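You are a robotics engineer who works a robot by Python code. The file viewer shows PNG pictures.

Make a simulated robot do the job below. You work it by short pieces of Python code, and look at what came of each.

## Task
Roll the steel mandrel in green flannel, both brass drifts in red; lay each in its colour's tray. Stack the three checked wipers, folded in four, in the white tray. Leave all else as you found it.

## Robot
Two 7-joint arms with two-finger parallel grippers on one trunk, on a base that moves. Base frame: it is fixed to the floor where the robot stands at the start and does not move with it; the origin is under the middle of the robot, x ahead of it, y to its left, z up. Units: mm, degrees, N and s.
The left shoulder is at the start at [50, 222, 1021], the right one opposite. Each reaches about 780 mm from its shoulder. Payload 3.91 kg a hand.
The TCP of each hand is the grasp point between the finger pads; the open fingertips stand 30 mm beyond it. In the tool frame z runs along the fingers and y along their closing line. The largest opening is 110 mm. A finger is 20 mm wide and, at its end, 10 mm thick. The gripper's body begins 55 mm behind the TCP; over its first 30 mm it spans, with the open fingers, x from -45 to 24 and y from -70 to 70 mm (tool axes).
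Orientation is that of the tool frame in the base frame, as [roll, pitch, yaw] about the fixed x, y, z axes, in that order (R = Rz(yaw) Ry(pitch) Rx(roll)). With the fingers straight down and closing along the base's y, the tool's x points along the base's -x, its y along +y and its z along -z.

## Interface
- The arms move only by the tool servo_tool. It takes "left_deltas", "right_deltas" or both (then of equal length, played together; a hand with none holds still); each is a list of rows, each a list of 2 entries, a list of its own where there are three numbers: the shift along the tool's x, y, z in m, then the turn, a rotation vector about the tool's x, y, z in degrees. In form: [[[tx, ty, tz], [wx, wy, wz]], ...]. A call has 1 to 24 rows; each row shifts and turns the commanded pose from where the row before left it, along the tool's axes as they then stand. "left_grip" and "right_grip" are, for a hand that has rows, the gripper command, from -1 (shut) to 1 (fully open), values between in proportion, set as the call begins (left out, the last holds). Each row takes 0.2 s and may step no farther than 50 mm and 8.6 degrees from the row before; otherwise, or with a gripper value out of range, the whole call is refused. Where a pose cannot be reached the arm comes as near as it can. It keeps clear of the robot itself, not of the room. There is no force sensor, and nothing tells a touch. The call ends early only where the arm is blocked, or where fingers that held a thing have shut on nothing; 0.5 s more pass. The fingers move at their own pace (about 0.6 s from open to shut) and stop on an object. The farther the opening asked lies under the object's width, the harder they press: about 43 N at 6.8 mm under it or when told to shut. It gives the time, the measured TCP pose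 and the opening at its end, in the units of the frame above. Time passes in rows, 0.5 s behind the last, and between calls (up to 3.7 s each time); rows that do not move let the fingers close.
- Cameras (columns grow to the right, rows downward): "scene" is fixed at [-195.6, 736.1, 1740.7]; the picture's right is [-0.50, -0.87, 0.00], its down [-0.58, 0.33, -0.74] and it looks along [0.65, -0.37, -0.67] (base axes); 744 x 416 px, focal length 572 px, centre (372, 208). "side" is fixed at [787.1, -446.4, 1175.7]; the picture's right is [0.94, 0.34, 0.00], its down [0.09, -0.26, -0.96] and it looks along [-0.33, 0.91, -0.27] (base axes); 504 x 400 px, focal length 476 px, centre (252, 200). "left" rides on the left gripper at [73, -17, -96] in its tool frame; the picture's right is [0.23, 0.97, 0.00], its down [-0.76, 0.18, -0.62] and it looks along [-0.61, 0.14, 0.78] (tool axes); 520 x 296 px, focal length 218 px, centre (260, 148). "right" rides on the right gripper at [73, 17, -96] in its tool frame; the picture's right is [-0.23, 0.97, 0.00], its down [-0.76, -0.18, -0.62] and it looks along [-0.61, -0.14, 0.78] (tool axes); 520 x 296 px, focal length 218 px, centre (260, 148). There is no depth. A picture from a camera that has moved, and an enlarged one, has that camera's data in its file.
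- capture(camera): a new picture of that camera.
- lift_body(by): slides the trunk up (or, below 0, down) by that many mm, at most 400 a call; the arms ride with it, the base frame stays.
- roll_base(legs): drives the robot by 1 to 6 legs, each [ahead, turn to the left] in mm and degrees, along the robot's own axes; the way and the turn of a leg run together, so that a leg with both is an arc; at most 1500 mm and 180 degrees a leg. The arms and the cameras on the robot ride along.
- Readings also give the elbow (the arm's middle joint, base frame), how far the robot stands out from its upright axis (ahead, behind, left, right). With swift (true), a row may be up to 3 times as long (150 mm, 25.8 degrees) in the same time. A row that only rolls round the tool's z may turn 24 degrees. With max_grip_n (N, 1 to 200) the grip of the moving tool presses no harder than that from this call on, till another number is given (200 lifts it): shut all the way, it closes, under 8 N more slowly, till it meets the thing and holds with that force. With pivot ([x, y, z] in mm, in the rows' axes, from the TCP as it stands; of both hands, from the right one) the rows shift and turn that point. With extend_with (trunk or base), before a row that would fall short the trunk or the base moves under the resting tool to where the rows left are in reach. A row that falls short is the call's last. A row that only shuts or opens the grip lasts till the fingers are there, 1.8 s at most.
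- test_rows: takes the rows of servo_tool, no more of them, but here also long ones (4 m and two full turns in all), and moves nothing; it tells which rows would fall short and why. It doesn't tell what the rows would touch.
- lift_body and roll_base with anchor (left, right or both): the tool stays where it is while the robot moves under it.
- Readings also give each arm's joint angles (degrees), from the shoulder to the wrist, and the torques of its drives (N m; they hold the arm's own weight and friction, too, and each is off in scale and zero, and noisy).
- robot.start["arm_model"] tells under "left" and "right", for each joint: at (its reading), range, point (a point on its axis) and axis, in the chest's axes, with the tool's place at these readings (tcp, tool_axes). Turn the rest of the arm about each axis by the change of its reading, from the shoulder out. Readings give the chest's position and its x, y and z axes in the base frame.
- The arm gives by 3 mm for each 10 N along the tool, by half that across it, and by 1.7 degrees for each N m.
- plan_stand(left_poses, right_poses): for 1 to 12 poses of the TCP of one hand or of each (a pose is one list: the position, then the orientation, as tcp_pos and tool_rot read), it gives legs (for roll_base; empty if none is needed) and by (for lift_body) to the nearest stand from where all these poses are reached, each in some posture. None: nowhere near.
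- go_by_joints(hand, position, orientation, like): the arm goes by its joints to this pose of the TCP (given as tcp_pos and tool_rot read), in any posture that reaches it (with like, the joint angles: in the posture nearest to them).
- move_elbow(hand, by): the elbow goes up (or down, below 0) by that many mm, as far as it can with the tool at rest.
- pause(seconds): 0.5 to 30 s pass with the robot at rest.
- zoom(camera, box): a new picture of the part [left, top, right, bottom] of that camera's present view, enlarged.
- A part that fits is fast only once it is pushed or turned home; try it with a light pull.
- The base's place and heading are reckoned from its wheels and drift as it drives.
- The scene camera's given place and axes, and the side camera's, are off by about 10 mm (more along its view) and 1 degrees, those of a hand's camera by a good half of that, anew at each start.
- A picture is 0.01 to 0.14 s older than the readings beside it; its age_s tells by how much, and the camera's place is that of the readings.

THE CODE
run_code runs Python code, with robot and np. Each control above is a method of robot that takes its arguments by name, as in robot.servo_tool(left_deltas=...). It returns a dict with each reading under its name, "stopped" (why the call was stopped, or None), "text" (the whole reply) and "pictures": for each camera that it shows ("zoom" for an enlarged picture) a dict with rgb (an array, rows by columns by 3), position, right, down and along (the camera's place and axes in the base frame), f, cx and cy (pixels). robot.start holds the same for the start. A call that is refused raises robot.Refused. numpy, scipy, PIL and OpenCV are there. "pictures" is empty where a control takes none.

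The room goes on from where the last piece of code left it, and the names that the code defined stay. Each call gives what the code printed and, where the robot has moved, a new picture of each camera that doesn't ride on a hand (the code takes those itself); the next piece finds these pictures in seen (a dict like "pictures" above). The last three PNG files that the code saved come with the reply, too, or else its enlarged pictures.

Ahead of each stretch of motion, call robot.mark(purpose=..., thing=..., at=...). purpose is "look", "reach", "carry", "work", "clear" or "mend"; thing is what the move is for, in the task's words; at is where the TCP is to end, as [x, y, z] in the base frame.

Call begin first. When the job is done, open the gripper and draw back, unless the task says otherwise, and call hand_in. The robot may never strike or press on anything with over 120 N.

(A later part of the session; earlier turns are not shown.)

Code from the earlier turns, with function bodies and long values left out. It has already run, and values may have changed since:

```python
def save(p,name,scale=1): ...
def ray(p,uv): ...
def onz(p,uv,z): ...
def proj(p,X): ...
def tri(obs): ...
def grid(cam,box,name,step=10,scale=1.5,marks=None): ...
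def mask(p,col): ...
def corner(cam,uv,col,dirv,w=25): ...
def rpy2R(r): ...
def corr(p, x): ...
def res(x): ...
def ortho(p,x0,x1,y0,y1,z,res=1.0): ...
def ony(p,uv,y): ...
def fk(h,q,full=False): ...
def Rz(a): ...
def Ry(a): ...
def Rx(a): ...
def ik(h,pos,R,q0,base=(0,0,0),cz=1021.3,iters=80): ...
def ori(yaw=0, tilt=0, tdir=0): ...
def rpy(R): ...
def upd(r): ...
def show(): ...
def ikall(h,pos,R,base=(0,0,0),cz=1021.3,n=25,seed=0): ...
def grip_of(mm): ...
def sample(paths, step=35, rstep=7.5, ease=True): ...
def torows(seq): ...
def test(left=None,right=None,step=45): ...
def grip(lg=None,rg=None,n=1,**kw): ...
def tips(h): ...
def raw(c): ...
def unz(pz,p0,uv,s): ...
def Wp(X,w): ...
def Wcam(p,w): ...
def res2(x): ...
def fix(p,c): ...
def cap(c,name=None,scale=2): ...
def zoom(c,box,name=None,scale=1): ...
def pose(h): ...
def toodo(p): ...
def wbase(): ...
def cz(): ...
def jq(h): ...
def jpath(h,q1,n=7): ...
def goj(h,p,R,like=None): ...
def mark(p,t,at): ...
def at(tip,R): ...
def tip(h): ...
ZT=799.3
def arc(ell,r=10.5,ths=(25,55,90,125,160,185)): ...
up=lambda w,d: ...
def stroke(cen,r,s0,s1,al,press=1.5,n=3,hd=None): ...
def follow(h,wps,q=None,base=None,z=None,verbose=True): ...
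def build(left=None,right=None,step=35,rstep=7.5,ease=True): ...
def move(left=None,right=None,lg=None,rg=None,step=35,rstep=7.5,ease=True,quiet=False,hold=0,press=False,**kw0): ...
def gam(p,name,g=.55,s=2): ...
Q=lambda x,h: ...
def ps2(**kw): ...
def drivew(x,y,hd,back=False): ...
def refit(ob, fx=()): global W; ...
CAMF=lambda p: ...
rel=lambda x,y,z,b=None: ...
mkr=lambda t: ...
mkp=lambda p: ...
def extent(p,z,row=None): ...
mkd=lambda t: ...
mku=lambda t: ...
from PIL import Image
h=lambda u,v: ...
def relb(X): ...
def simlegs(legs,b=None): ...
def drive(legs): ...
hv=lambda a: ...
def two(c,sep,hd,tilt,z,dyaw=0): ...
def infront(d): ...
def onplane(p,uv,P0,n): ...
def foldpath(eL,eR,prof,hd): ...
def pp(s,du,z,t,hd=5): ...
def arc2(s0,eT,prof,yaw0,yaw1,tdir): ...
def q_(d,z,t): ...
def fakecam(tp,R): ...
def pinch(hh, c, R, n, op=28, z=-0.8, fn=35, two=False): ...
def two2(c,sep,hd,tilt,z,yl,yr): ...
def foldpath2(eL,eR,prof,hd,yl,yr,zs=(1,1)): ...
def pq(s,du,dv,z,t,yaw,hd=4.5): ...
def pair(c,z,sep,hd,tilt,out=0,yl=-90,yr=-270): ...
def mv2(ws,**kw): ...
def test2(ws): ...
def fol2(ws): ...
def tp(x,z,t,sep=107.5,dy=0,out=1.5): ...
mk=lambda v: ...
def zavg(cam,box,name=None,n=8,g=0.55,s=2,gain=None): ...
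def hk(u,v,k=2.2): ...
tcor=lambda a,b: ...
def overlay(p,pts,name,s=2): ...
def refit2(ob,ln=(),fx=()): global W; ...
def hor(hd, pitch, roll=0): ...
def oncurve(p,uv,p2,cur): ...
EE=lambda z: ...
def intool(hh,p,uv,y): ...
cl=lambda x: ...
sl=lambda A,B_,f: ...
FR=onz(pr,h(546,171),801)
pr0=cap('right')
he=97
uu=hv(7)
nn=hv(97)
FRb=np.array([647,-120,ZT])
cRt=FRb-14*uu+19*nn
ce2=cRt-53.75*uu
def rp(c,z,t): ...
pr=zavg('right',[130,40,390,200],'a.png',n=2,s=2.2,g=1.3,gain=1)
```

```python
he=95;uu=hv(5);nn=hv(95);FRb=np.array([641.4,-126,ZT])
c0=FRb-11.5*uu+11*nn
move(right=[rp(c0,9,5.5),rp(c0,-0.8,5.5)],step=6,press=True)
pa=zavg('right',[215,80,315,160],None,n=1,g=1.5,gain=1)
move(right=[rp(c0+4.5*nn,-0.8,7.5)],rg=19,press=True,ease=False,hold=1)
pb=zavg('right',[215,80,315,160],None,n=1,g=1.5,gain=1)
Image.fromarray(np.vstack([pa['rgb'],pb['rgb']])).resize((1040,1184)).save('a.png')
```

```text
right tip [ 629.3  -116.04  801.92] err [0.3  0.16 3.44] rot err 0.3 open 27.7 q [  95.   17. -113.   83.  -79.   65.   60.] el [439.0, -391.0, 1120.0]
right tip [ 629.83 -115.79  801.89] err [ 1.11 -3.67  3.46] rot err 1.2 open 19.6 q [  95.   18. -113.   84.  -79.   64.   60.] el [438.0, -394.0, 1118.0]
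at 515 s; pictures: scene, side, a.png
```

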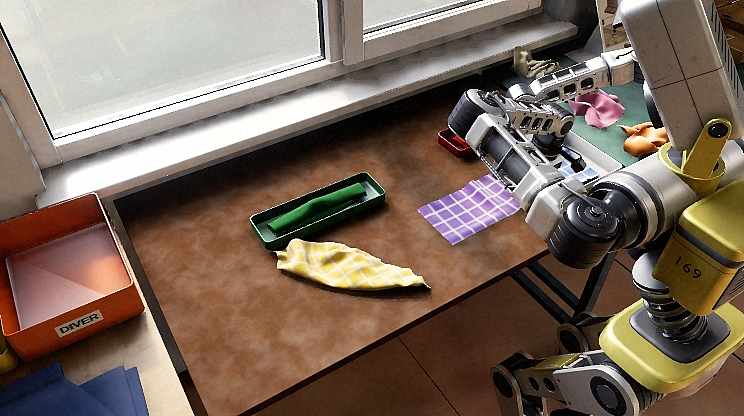

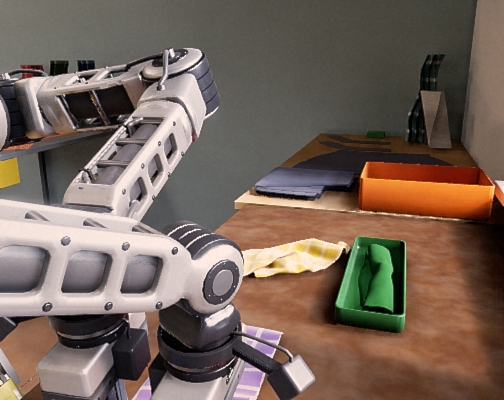

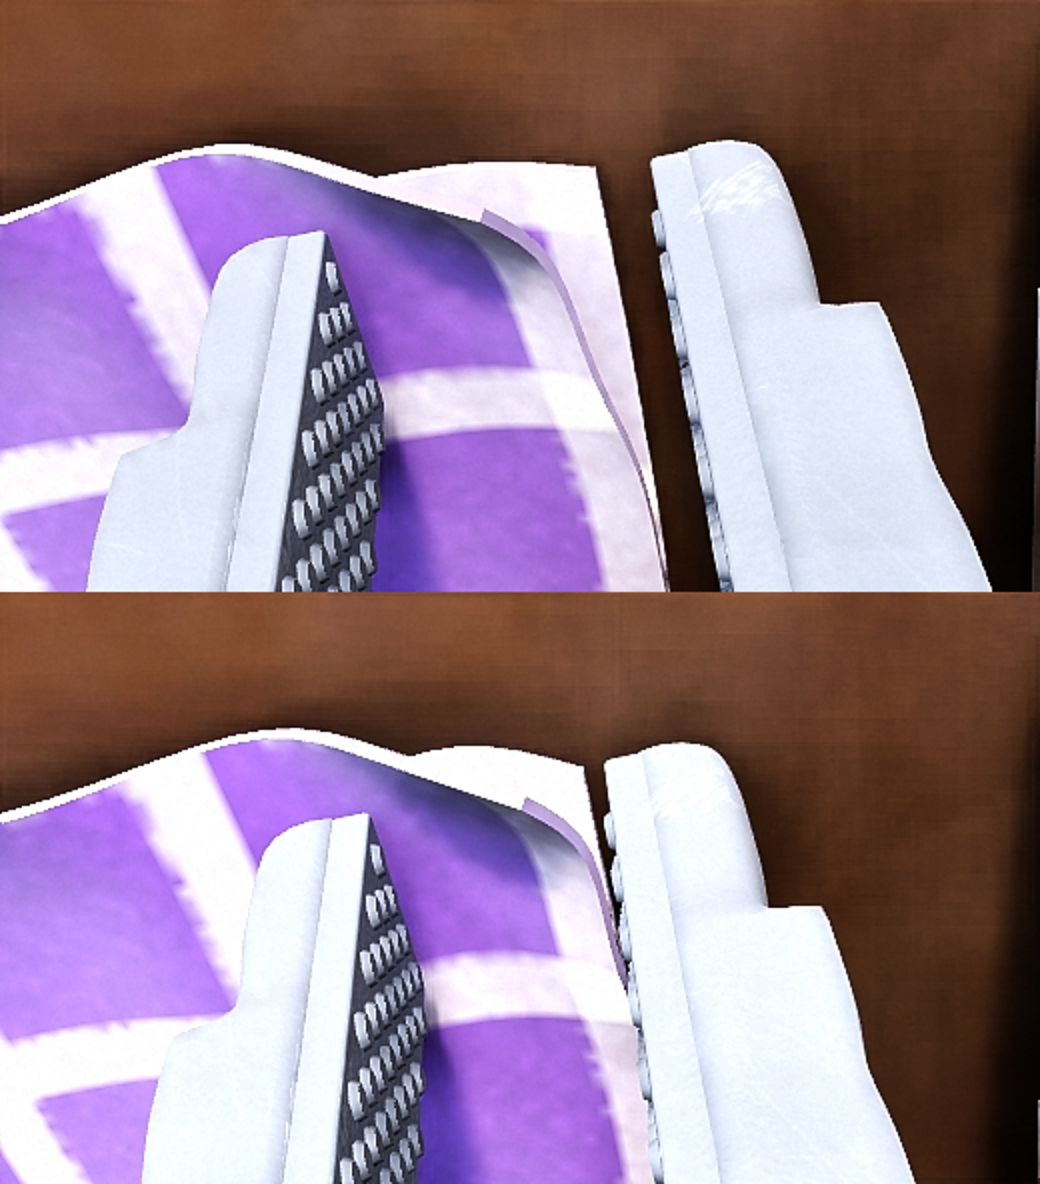

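```python
move(right=[rp(c0+7*nn,-0.8,10)],rg=12,press=True,ease=False,hold=1)
pa=zavg('right',[215,80,315,160],None,n=1,g=1.5,gain=1)
move(right=[rp(c0+11*nn,-0.6,11)],rg=0,press=True,ease=False,hold=3,max_grip_n=35)
pb=zavg('right',[215,80,315,160],None,n=1,g=1.5,gain=1)
Image.fromarray(np.vstack([pa['rgb'],pb['rgb']])).resize((1040,1184)).save('a.png')
```

```text
STOPPED stopped in row 2 (right hand): the held thing left the tool; the commanded pose is now the measured one
right tip [ 629.51 -110.61  802.38] err [ 1.09 -1.07  3.96] rot err 0.9 open 11.7 q [  94.   19. -112.   84.  -78.   63.   58.] el [437.0, -400.0, 1115.0]
right tip [ 629.64 -106.26  802.38] err [ 1.58 -1.34  3.65] rot err 0.5 open 1.8 q [  93.   20. -111.   84.  -78.   61.   58.] el [436.0, -404.0, 1111.0]
at 518 s; pictures: scene, side, a.png
```

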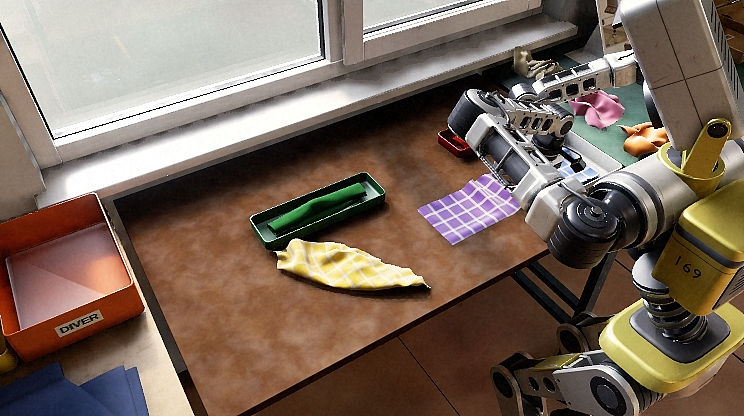

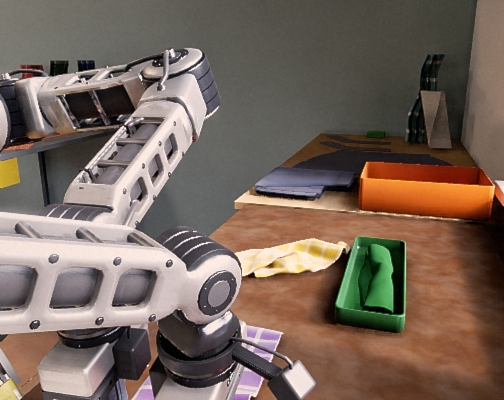

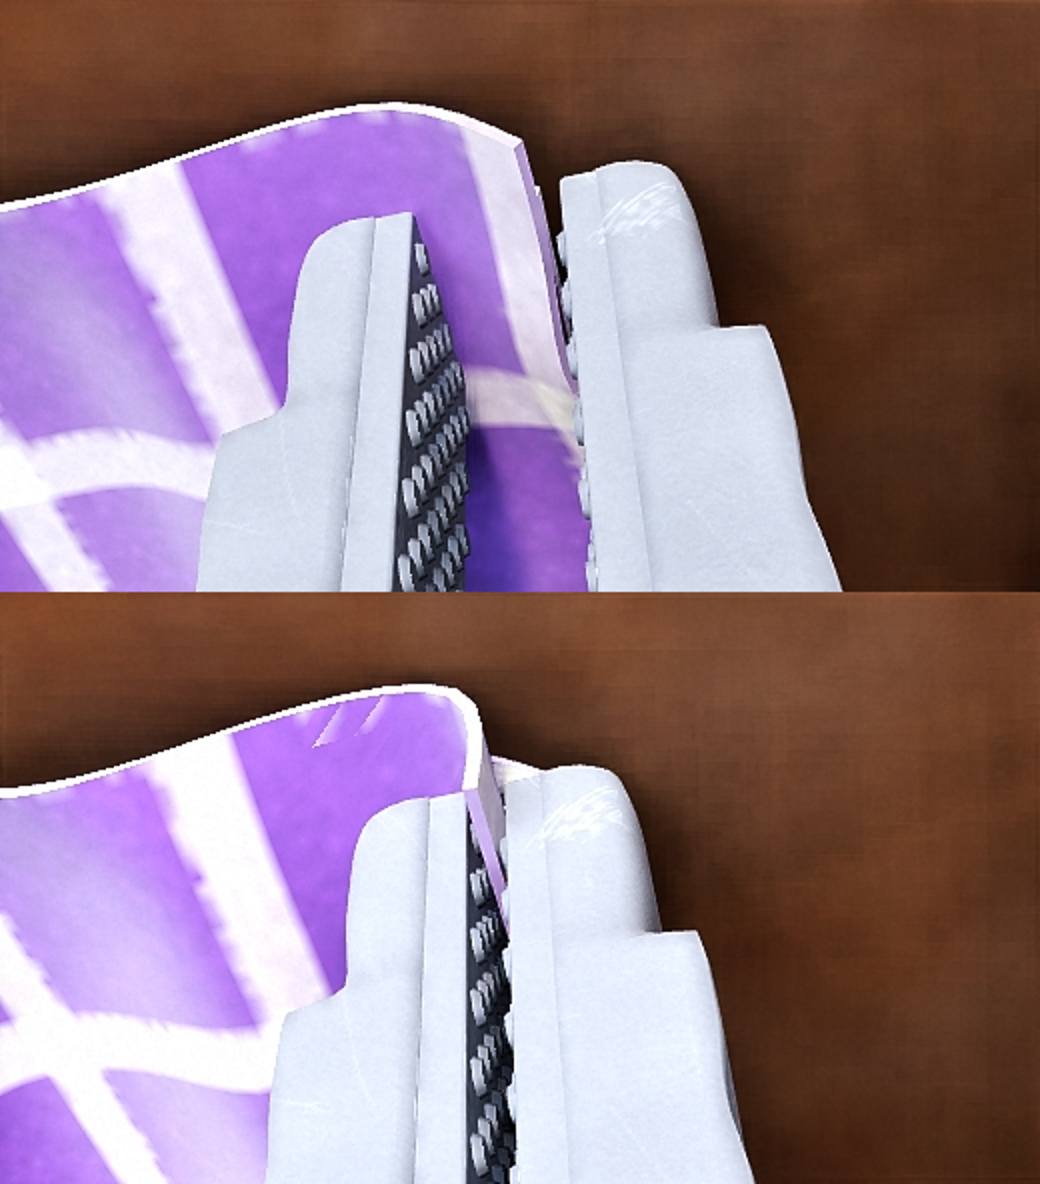

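```python
tL=tip('left');tR=tip('right');RLh=pair((0,0),0,100,he,12,1.5)[0][1];RRh=pair((0,0),0,100,he,12,1.5)[1][1]
tL[2]=tR[2]=ZT
mark('clear','purple checked wiper',tL+[0,-15,60])
move(left=[at(tL+[0,0,10],RLh)],right=[at(tR-3*nn+[0,0,9],RRh)],step=6,quiet=True)
grip(lg=15,rg=15)
RLv,RRv=[w[1] for w in pair((0,0),0,100,he,0,1.5)]
move(left=[at(tL-10*nn+[0,0,12],RLh),at(tL-13*nn+[0,0,30],RLh),at(tL+20*nn+[0,0,52],RLv),at([516,-8,ZT+48],RLv)],
     right=[at(tR-16*nn+[0,0,11],RRh),at(tR-20*nn+[0,0,30],RRh),at(tR+15*nn+[0,0,52],RRv),at([623,1,ZT+48],RRv)],step=20,hold=1)
pl=cap('left','a.png');pr=cap('right','b.png')
Image.fromarray(np.hstack([np.array(ortho(p,480,680,-160,160,802,res=.55)) for p in (pl,pr)])).save('c.png')
```

```text
open 14.7 14.7 None
left tip [515.28  -7.72 847.41] err [-0.88  0.26  0.11] rot err 0.5 open 14.7 q [ 106.   26. -115.  116.   94.  -68.   89.] el [410.0, 241.0, 1171.0]
right tip [622.18   1.73 847.32] err [-0.61  0.65  0.01] rot err 0.4 open 14.7 q [  96.   -7. -108.   61.  -73.   77.   62.] el [441.0, -267.0, 1128.0]
at 522 s; pictures: scene, side, a.png, b.png, c.png
```

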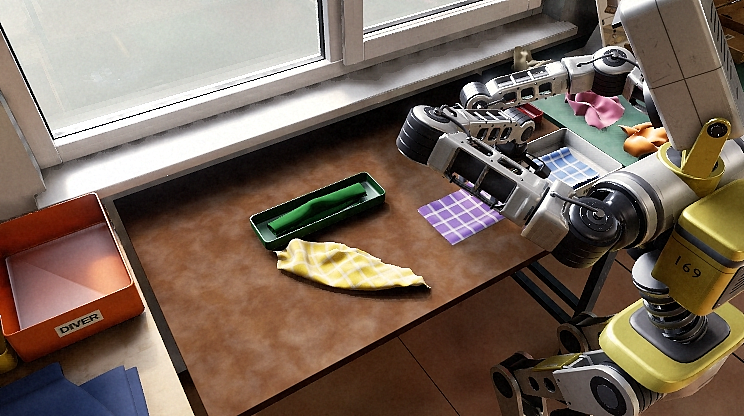

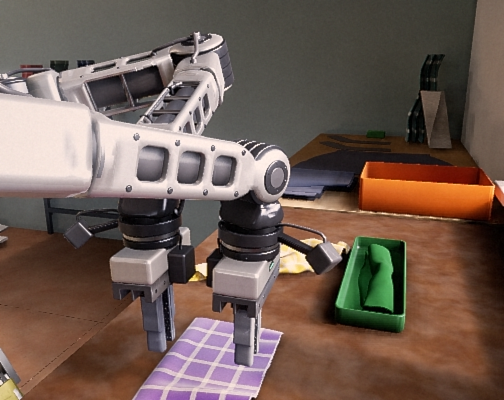

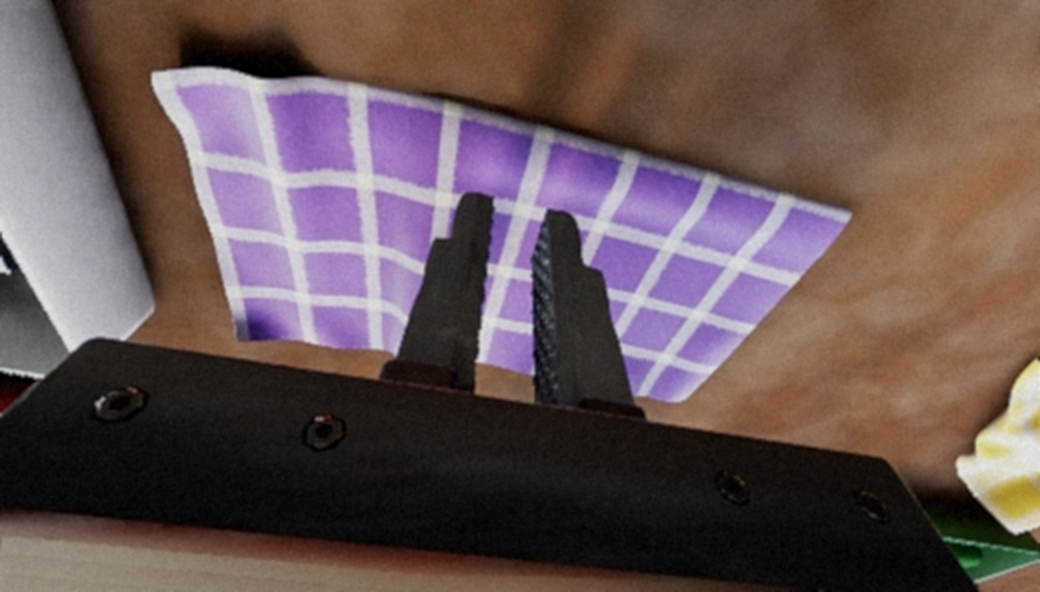

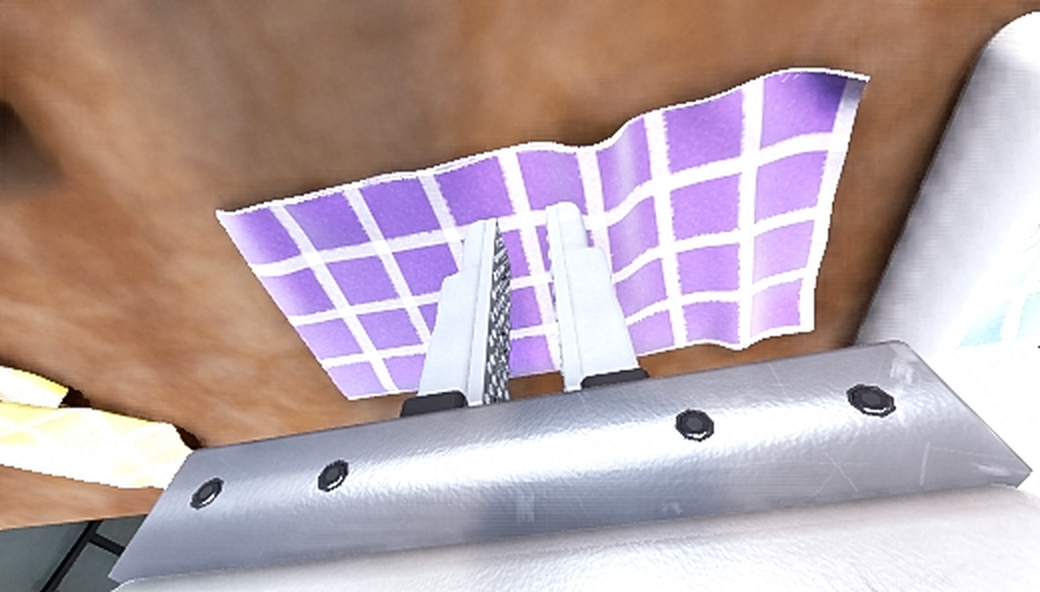

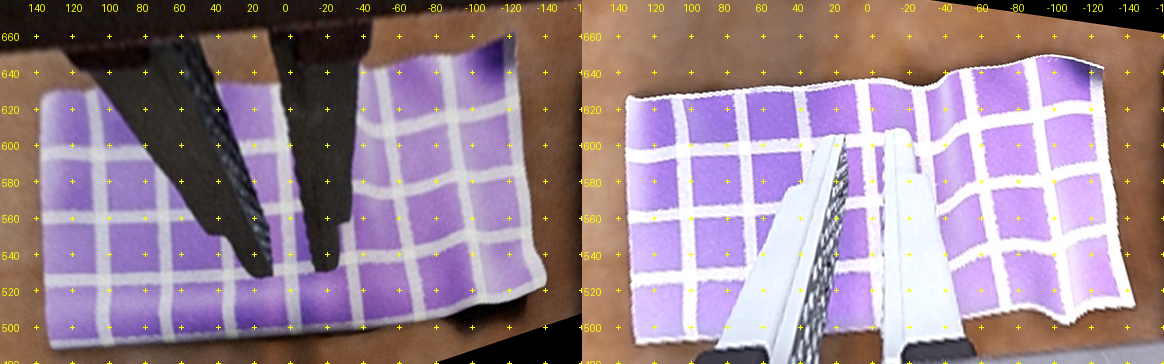

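```python
mF=onz(pr,h(513,152),802.5);mN=onz(pl,h(537,126),804);print(mF,mN,onz(pr,h(504,154),802.5),onz(pl,h(545,128),804),onz(pr,h(548,340),802.5),onz(pl,h(484,362),802.5))
uu=(mF-mN)*[1,1,0];Lw=np.linalg.norm(uu);uu/=Lw;he=np.degrees(np.arctan2(uu[1],uu[0]))+90;nn=hv(he);print(he,Lw)
ce=(mF+mN)/2
mark('reach','purple checked wiper',pair(ce,0,107.5,he,0,1)[0][0])
mv2([pair(ce,20,107.5,he,0,1),pair(ce,8,107.5,he,0,1),pair(ce,0.6,107.5,he,0,1)],lg=33,rg=33,step=14,press=True)
pa=zavg('right',[200,70,330,160],None,n=1,g=1.5,gain=1);pc=zavg('left',[200,70,330,160],None,n=3)
mv2([pair(ce,0.6,107.5,he,0,1)],lg=17,rg=17,press=True,ease=False,hold=1)
pb=zavg('right',[200,70,330,160],None,n=1,g=1.5,gain=1);pe=zavg('left',[200,70,330,160],None,n=3)
Image.fromarray(np.vstack([np.hstack([pc['rgb'],pa['rgb']]),np.hstack([pe['rgb'],pb['rgb']])])).resize((1456,829)).save('a.png')
```

```text
[634.92   3.88 802.5 ] [496.58  -6.35 804.  ] [634.64   7.53 802.5 ] [496.31  -3.32 804.  ] [526.89   0.78 802.5 ] [632.06  10.63 802.5 ]
94.23083455040297 138.72052142450661
left tip [512.18  -5.66 801.9 ] err [ 0.14 -0.55  2.  ] rot err 0.3 open 32.8 q [ 100.   25. -118.  114.   89.  -65.   88.] el [418.0, 236.0, 1144.0]
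right tip [620.05   2.09 802.5 ] err [ 0.48 -0.65  2.6 ] rot err 0.4 open 33.0 q [  92.   -8. -111.   60.  -77.   73.   64.] el [441.0, -263.0, 1105.0]
left tip [512.5   -6.05 801.8 ] err [ 0.36 -0.95  1.9 ] rot err 0.3 open 17.2 q [ 100.   25. -118.  114.   88.  -65.   88.] el [418.0, 236.0, 1143.0]
right tip [620.15   2.29 802.5 ] err [ 0.57 -0.25  2.6 ] rot err 0.6 open 17.4 q [  92.   -8. -111.   60.  -77.   73.   64.] el [441.0, -261.0, 1105.0]
at 529 s; pictures: scene, side, a.png
```

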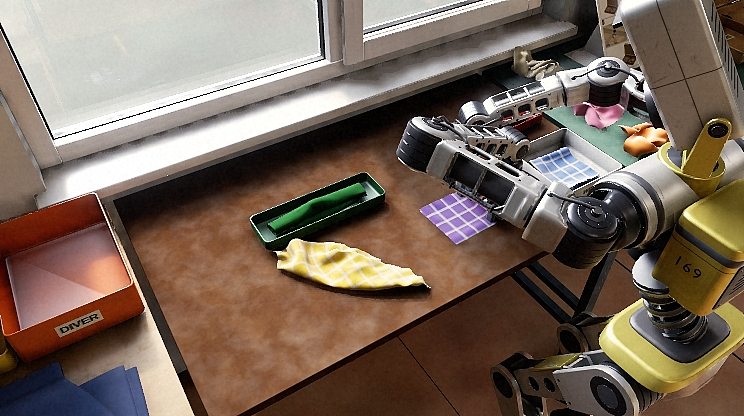

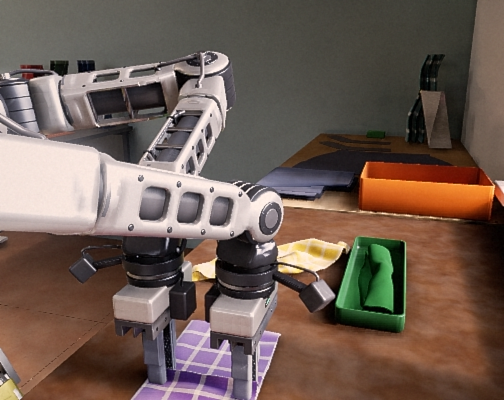

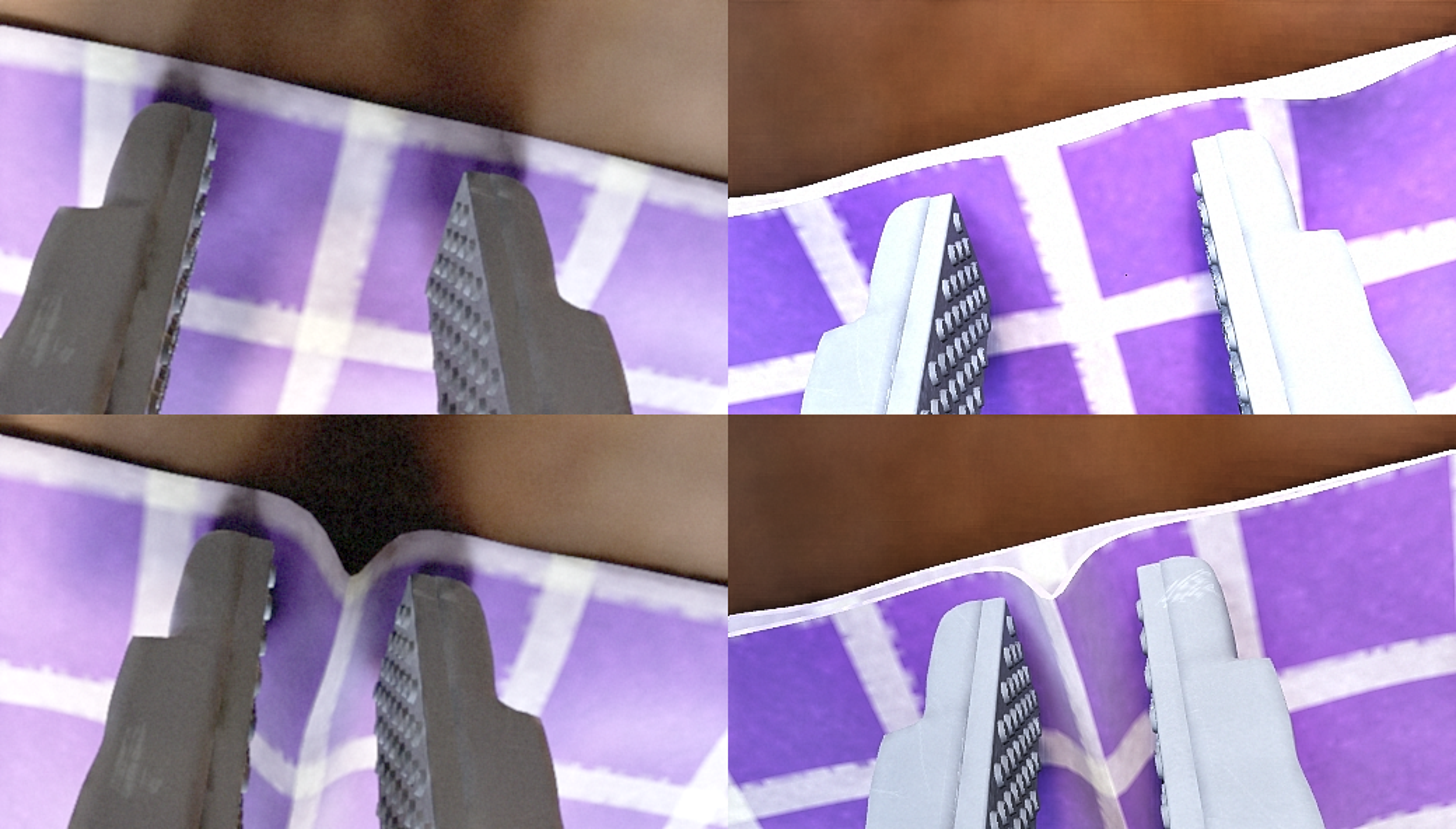

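```python
mark('mend','purple checked wiper',pair(ce,0,107.5,he,0,1)[1][0])
move(right=[pair(ce,0.6,107.5,he,0,1)[1]],rg=33,press=True,ease=False,hold=1,quiet=True)
move(right=[pair(ce,14,107.5,he,0,1)[1]],step=8,quiet=True)
mv2([(pair(ce,1,107.5,he,0,1)[0],pair(ce,15,107.5,he,0,1)[1])],lg=0,rg=72,press=True,ease=False,hold=3,max_grip_n=35)
pr=zavg('right',[130,40,390,200],'a.png',n=2,s=2.2,g=1.4,gain=1);pl=zavg('left',[130,40,390,200],'b.png',n=3,s=2.2)
```

```text
left tip [512.45  -6.   801.91] err [ 0.25 -0.85  1.6 ] rot err 0.3 open 2.9 q [ 100.   25. -118.  114.   88.  -65.   89.] el [418.0, 236.0, 1144.0]
right tip [618.92   2.8  814.6 ] err [-0.44  0.12  0.3 ] rot err 0.1 open 72.4 q [  93.   -7. -110.   61.  -76.   74.   64.] el [441.0, -263.0, 1112.0]
at 532 s; pictures: scene, side, a.png, b.png
```

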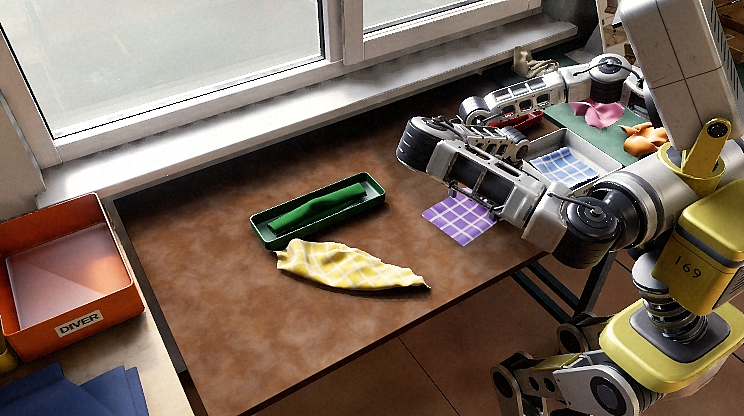

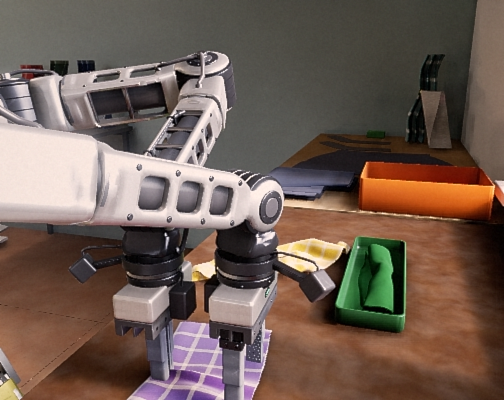

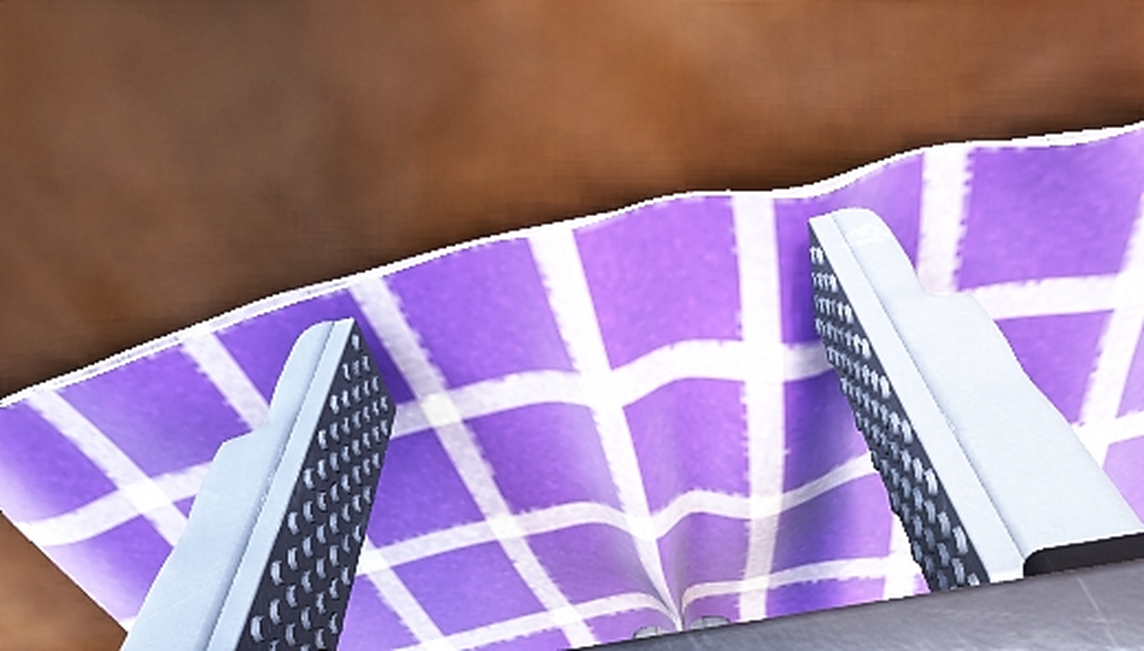

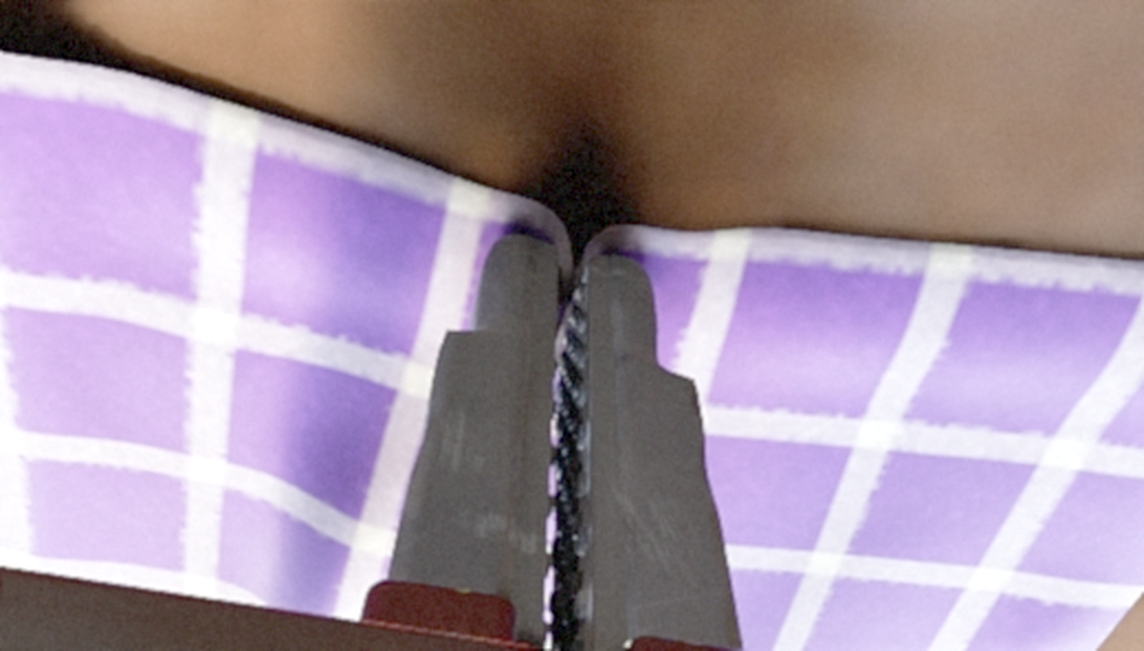

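```python
mF=onz(pr,hk(572,228),802.5);print(mF,tip('right'),(mF-tip('right'))@nn,(mF-tip('right'))@uu)
RRp=pair(ce,0,107.5,he,0,1)[1][1];cR=mF-14.5*uu;cR[2]=ZT
move(left=[pair(ce,8,107.5,he,0,1)[0],pair(ce,12,107.5,he,0,1)[0]],right=[at(cR+[0,0,13],RRp),at(cR+[0,0,0.6],RRp)],rg=56,step=6,press=True)
pa=zavg('right',[180,60,350,170],None,n=1,g=1.5,gain=1)
move(right=[at(cR+[0,0,0.6],RRp)],rg=36,press=True,ease=False,hold=1)
pb=zavg('right',[180,60,350,170],None,n=1,g=1.5,gain=1)
Image.fromarray(np.vstack([pa['rgb'],pb['rgb']])).resize((1040,1184)).save('a.png')
```

```text
[630.64   2.43 802.5 ] [618.92   2.8  814.6 ] -1.2323165528580549 11.669486138331143
left tip [513.03  -5.48 811.81] err [ 0.83 -0.33  0.5 ] rot err 0.3 open 2.9 q [ 102.   26. -117.  115.   90.  -66.   88.] el [416.0, 238.0, 1149.0]
right tip [616.64   1.92 802.6 ] err [0.46 0.61 2.7 ] rot err 0.1 open 56.3 q [  92.   -7. -111.   61.  -77.   73.   64.] el [442.0, -263.0, 1106.0]
right tip [616.64   1.83 802.7 ] err [0.37 0.31 2.8 ] rot err 0.6 open 33.7 q [  92.   -7. -111.   62.  -77.   72.   64.] el [442.0, -264.9, 1106.0]
at 536 s; pictures: scene, side, a.png
```

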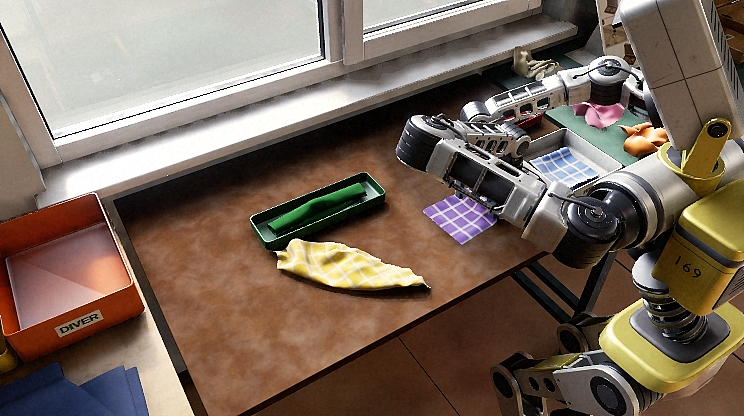

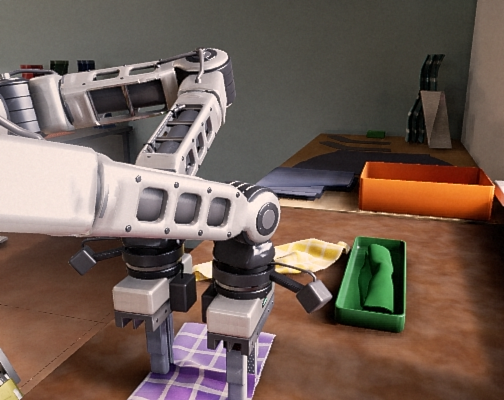

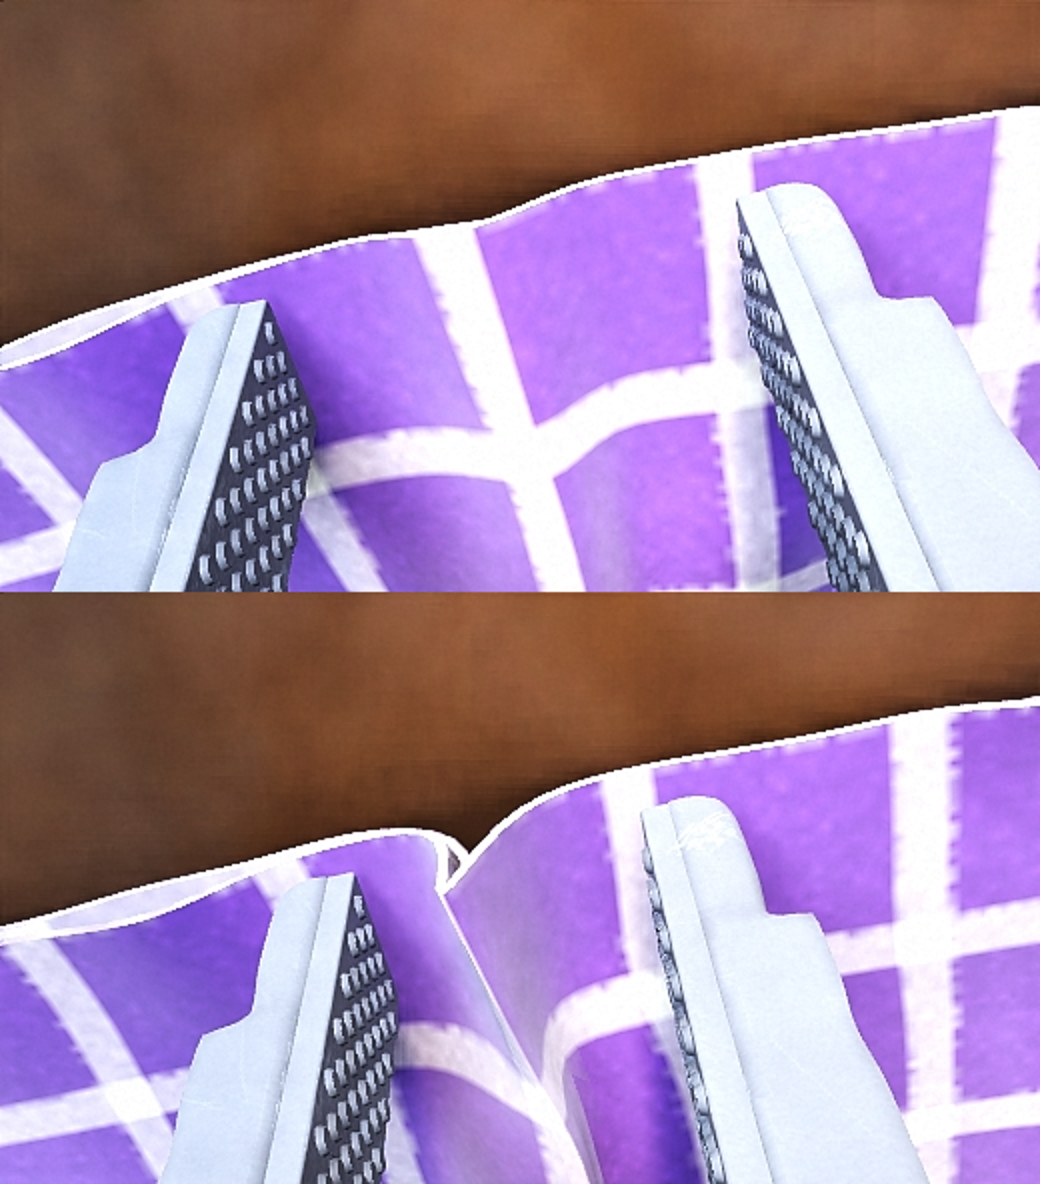

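```python
move(right=[at(cR+[0,0,0.6],RRp)],rg=22,press=True,ease=False,hold=0)
pa=zavg('right',[200,70,330,160],None,n=1,g=1.5,gain=1)
move(right=[at(cR+[0,0,6.5],RRp)],ease=False,quiet=True)
grip(rg=0,max_grip_n=35)
pb=zavg('right',[200,70,330,160],None,n=1,g=1.5,gain=1)
Image.fromarray(np.vstack([pa['rgb'],pb['rgb']])).resize((1040,1184)).save('a.png');print(tip('left'),tip('right'))
```

```text
right tip [617.01   1.78 802.6 ] err [0.76 0.52 2.7 ] rot err 0.5 open 20.0 q [  92.   -7. -111.   61.  -77.   73.   64.] el [442.0, -263.0, 1106.0]
open 2.9 4.0 None
[513.13  -5.47 811.71] [616.59   2.11 806.5 ]
at 538 s; pictures: scene, side, a.png
```

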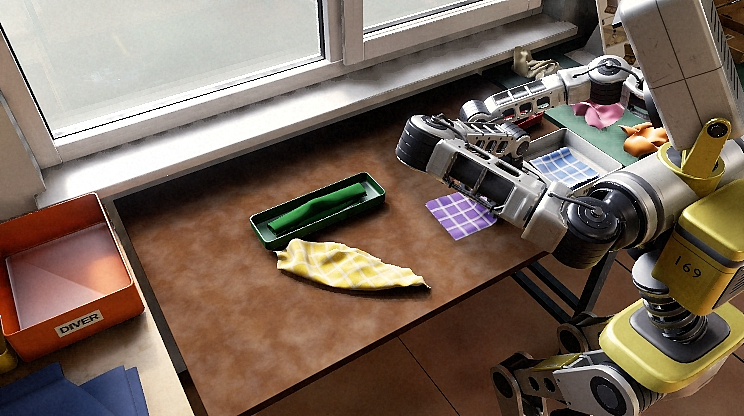

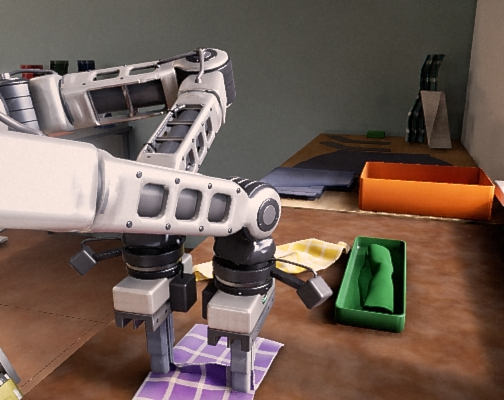

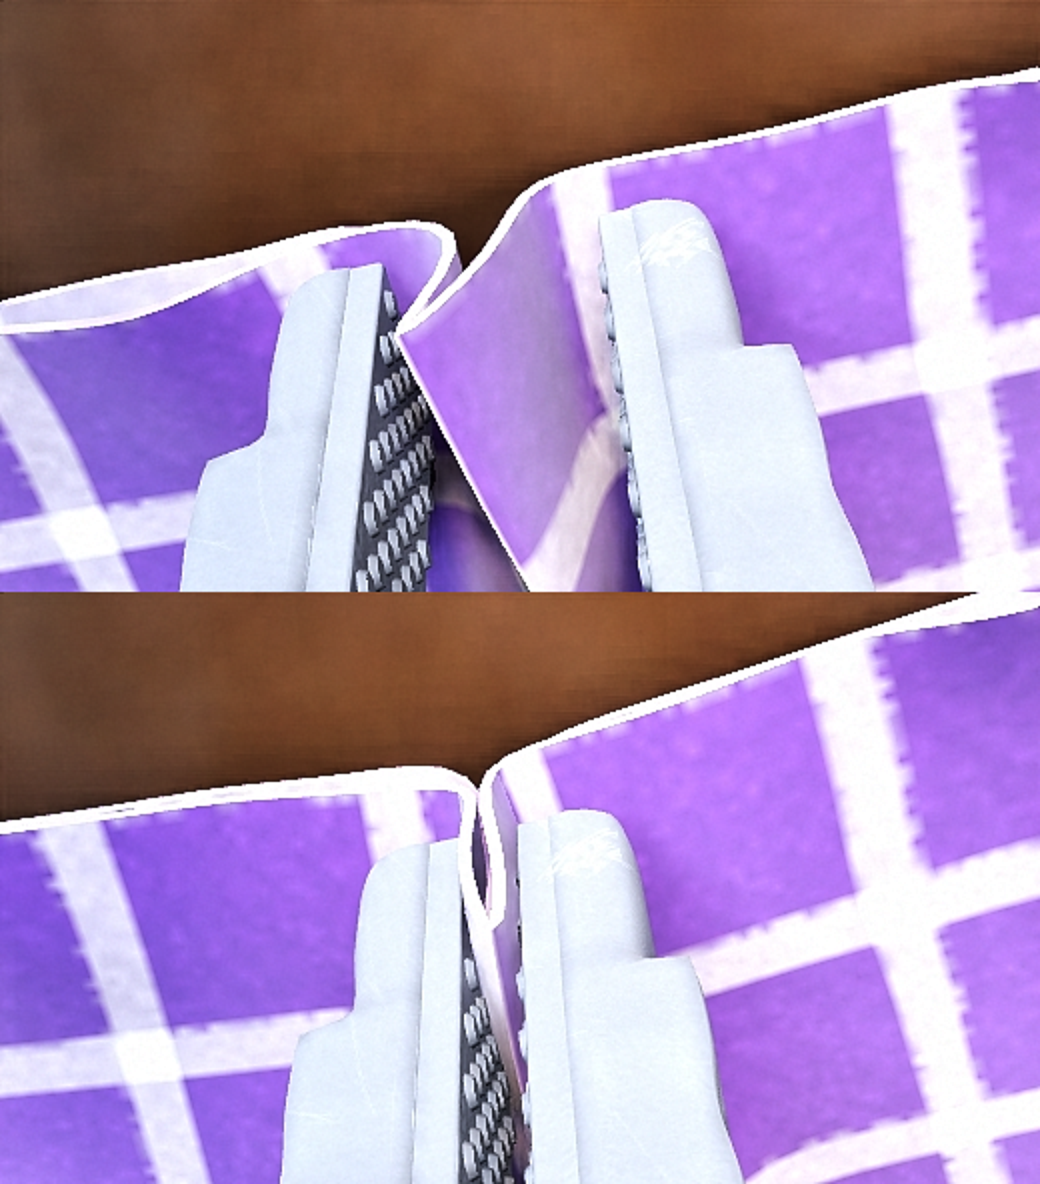

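```python
def pr2(c,z,hd,t,dzl=5,sep=104.5,out=1.2):
    a,b=pair(c,z,sep,hd,t,out);return (a[0]+[0,0,dzl],a[1]),b
ty=lambda x: (x,-266+(x-559)*np.tan(np.radians(2)))
cm=(tip('left')+tip('right'))/2
w1=[pr2(cm,60,he,0),pr2(cm+[8,-12,0],150,he-6,3)]
w2=[pr2((610,-95),182,55,10),pr2((660,-200),184,20,17),pr2(ty(694),172,2,20),pr2(ty(696),140,2,20)]
w3=[pr2(ty(x),z,2,t) for x,z,t in ((655,126,20),(600,100,19),(560,72,18),(532,48,18),(514,30,18))]
fol2(w1+w2+w3);test2(w1+w2+w3)
mark('work','purple checked wiper',w1[-1][0][0])
mv2(w1,step=22,hold=2)
pl=cap('left','a.png');pr=cap('right','b.png');pd=zoom('side',[90,220,330,400],'c.png',2)
```

```text
[512.  -6. 894.] [ 108.   28. -113.  117.   97.  -70.   86.] 0.1 [ 449.  261. 1179.]
   [520. -14. 984.] [ 118.   26. -106.  111.  110.  -81.   76.] 0.0 [ 436.  249. 1226.]
   [ 564.  -69. 1016.] [ 118.   12. -103.   95.  108.  -87.   42.] 0.0 [ 455.  180. 1236.]
   [ 634. -153. 1017.] [ 113.   -4. -102.   72.   99.  -84.    2.] 0.0 [ 468.   97. 1215.]
   [ 682. -209. 1004.] [ 107.  -16. -101.   51.   95.  -79.  -24.] 0.0 [ 467.   40. 1182.]
   [ 684. -209.  972.] [ 104.  -16. -103.   52.   93.  -76.  -22.] 0.0 [ 471.   41. 1167.]
   [ 643. -210.  958.] [ 106.  -12. -104.   66.   92.  -75.  -12.] 0.1 [ 474.   58. 1175.]
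   [ 588. -212.  933.] [ 106.  -10. -105.   80.   90.  -74.    0.] 0.1 [ 476.   67. 1177.]
   [ 549. -213.  905.] [ 105.  -11. -107.   87.   87.  -72.    9.] 0.1 [ 477.   64. 1171.]
   [ 521. -214.  881.] [ 103.  -12. -109.   92.   84.  -71.   16.] 0.1 [ 477.   58. 1162.]
   [ 503. -215.  863.] [ 102.  -14. -110.   94.   82.  -71.   20.] 0.0 [ 477.   52. 1154.]

   [618.   2. 889.] [  98.   -6. -108.   63.  -73.   78.   64.] 0.1 [ 502. -253. 1139.]
   [626. -17. 979.] [ 107.   -0. -104.   66.  -66.   83.   68.] 0.3 [ 497. -283. 1187.]
   [ 650. -130. 1011.] [ 114.   22. -106.   84.  -67.   76.   95.] 0.0 [ 477. -401. 1211.]
   [ 670. -253. 1012.] [ 119.   42. -113.   97.  -77.   70.  124.] 0.0 [ 428. -491. 1211.]
   [ 686. -314.  999.] [ 120.   48. -117.   98.  -85.   69.  138.] 0.1 [ 410. -517. 1202.]
   [ 688. -314.  967.] [ 117.   48. -118.   98.  -88.   66.  139.] 0.0 [ 415. -517. 1190.]
   [ 647. -316.  953.] [ 118.   53. -120.  109.  -93.   66.  146.] 0.1 [ 396. -537. 1184.]
   [ 592. -318.  928.] [ 118.   60. -122.  122.  -99.   66.  153.] 0.2 [ 374. -558. 1170.]
   [ 553. -319.  900.] [ 115.   64. -123.  130. -105.   67.  159.] 0.2 [ 360. -570. 1155.]
   [ 525. -320.  876.] [ 111.   67. -125.  136. -113.   66.  163.] 0.1 [ 351. -578. 1140.]
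   [ 507. -321.  858.] [ 107.   68. -125.  139. -119.   66.  166.] 0.1 [ 346. -582. 1128.]
every row is in reach
left tip [521.86 -11.83 954.75] err [1.27 0.24 0.45] rot err 0.2 open 2.9 q [ 117.   26. -106.  111.  110.  -82.   76.] el [393.0, 236.0, 1222.0]
right tip [624.76 -15.74 949.25] err [-0.43 -0.55 -0.05] rot err 0.3 open 3.7 q [ 107.    0. -103.   67.  -67.   83.   68.] el [435.0, -301.0, 1185.0]
at 541 s; pictures: scene, side, a.png, b.png, c.png
```

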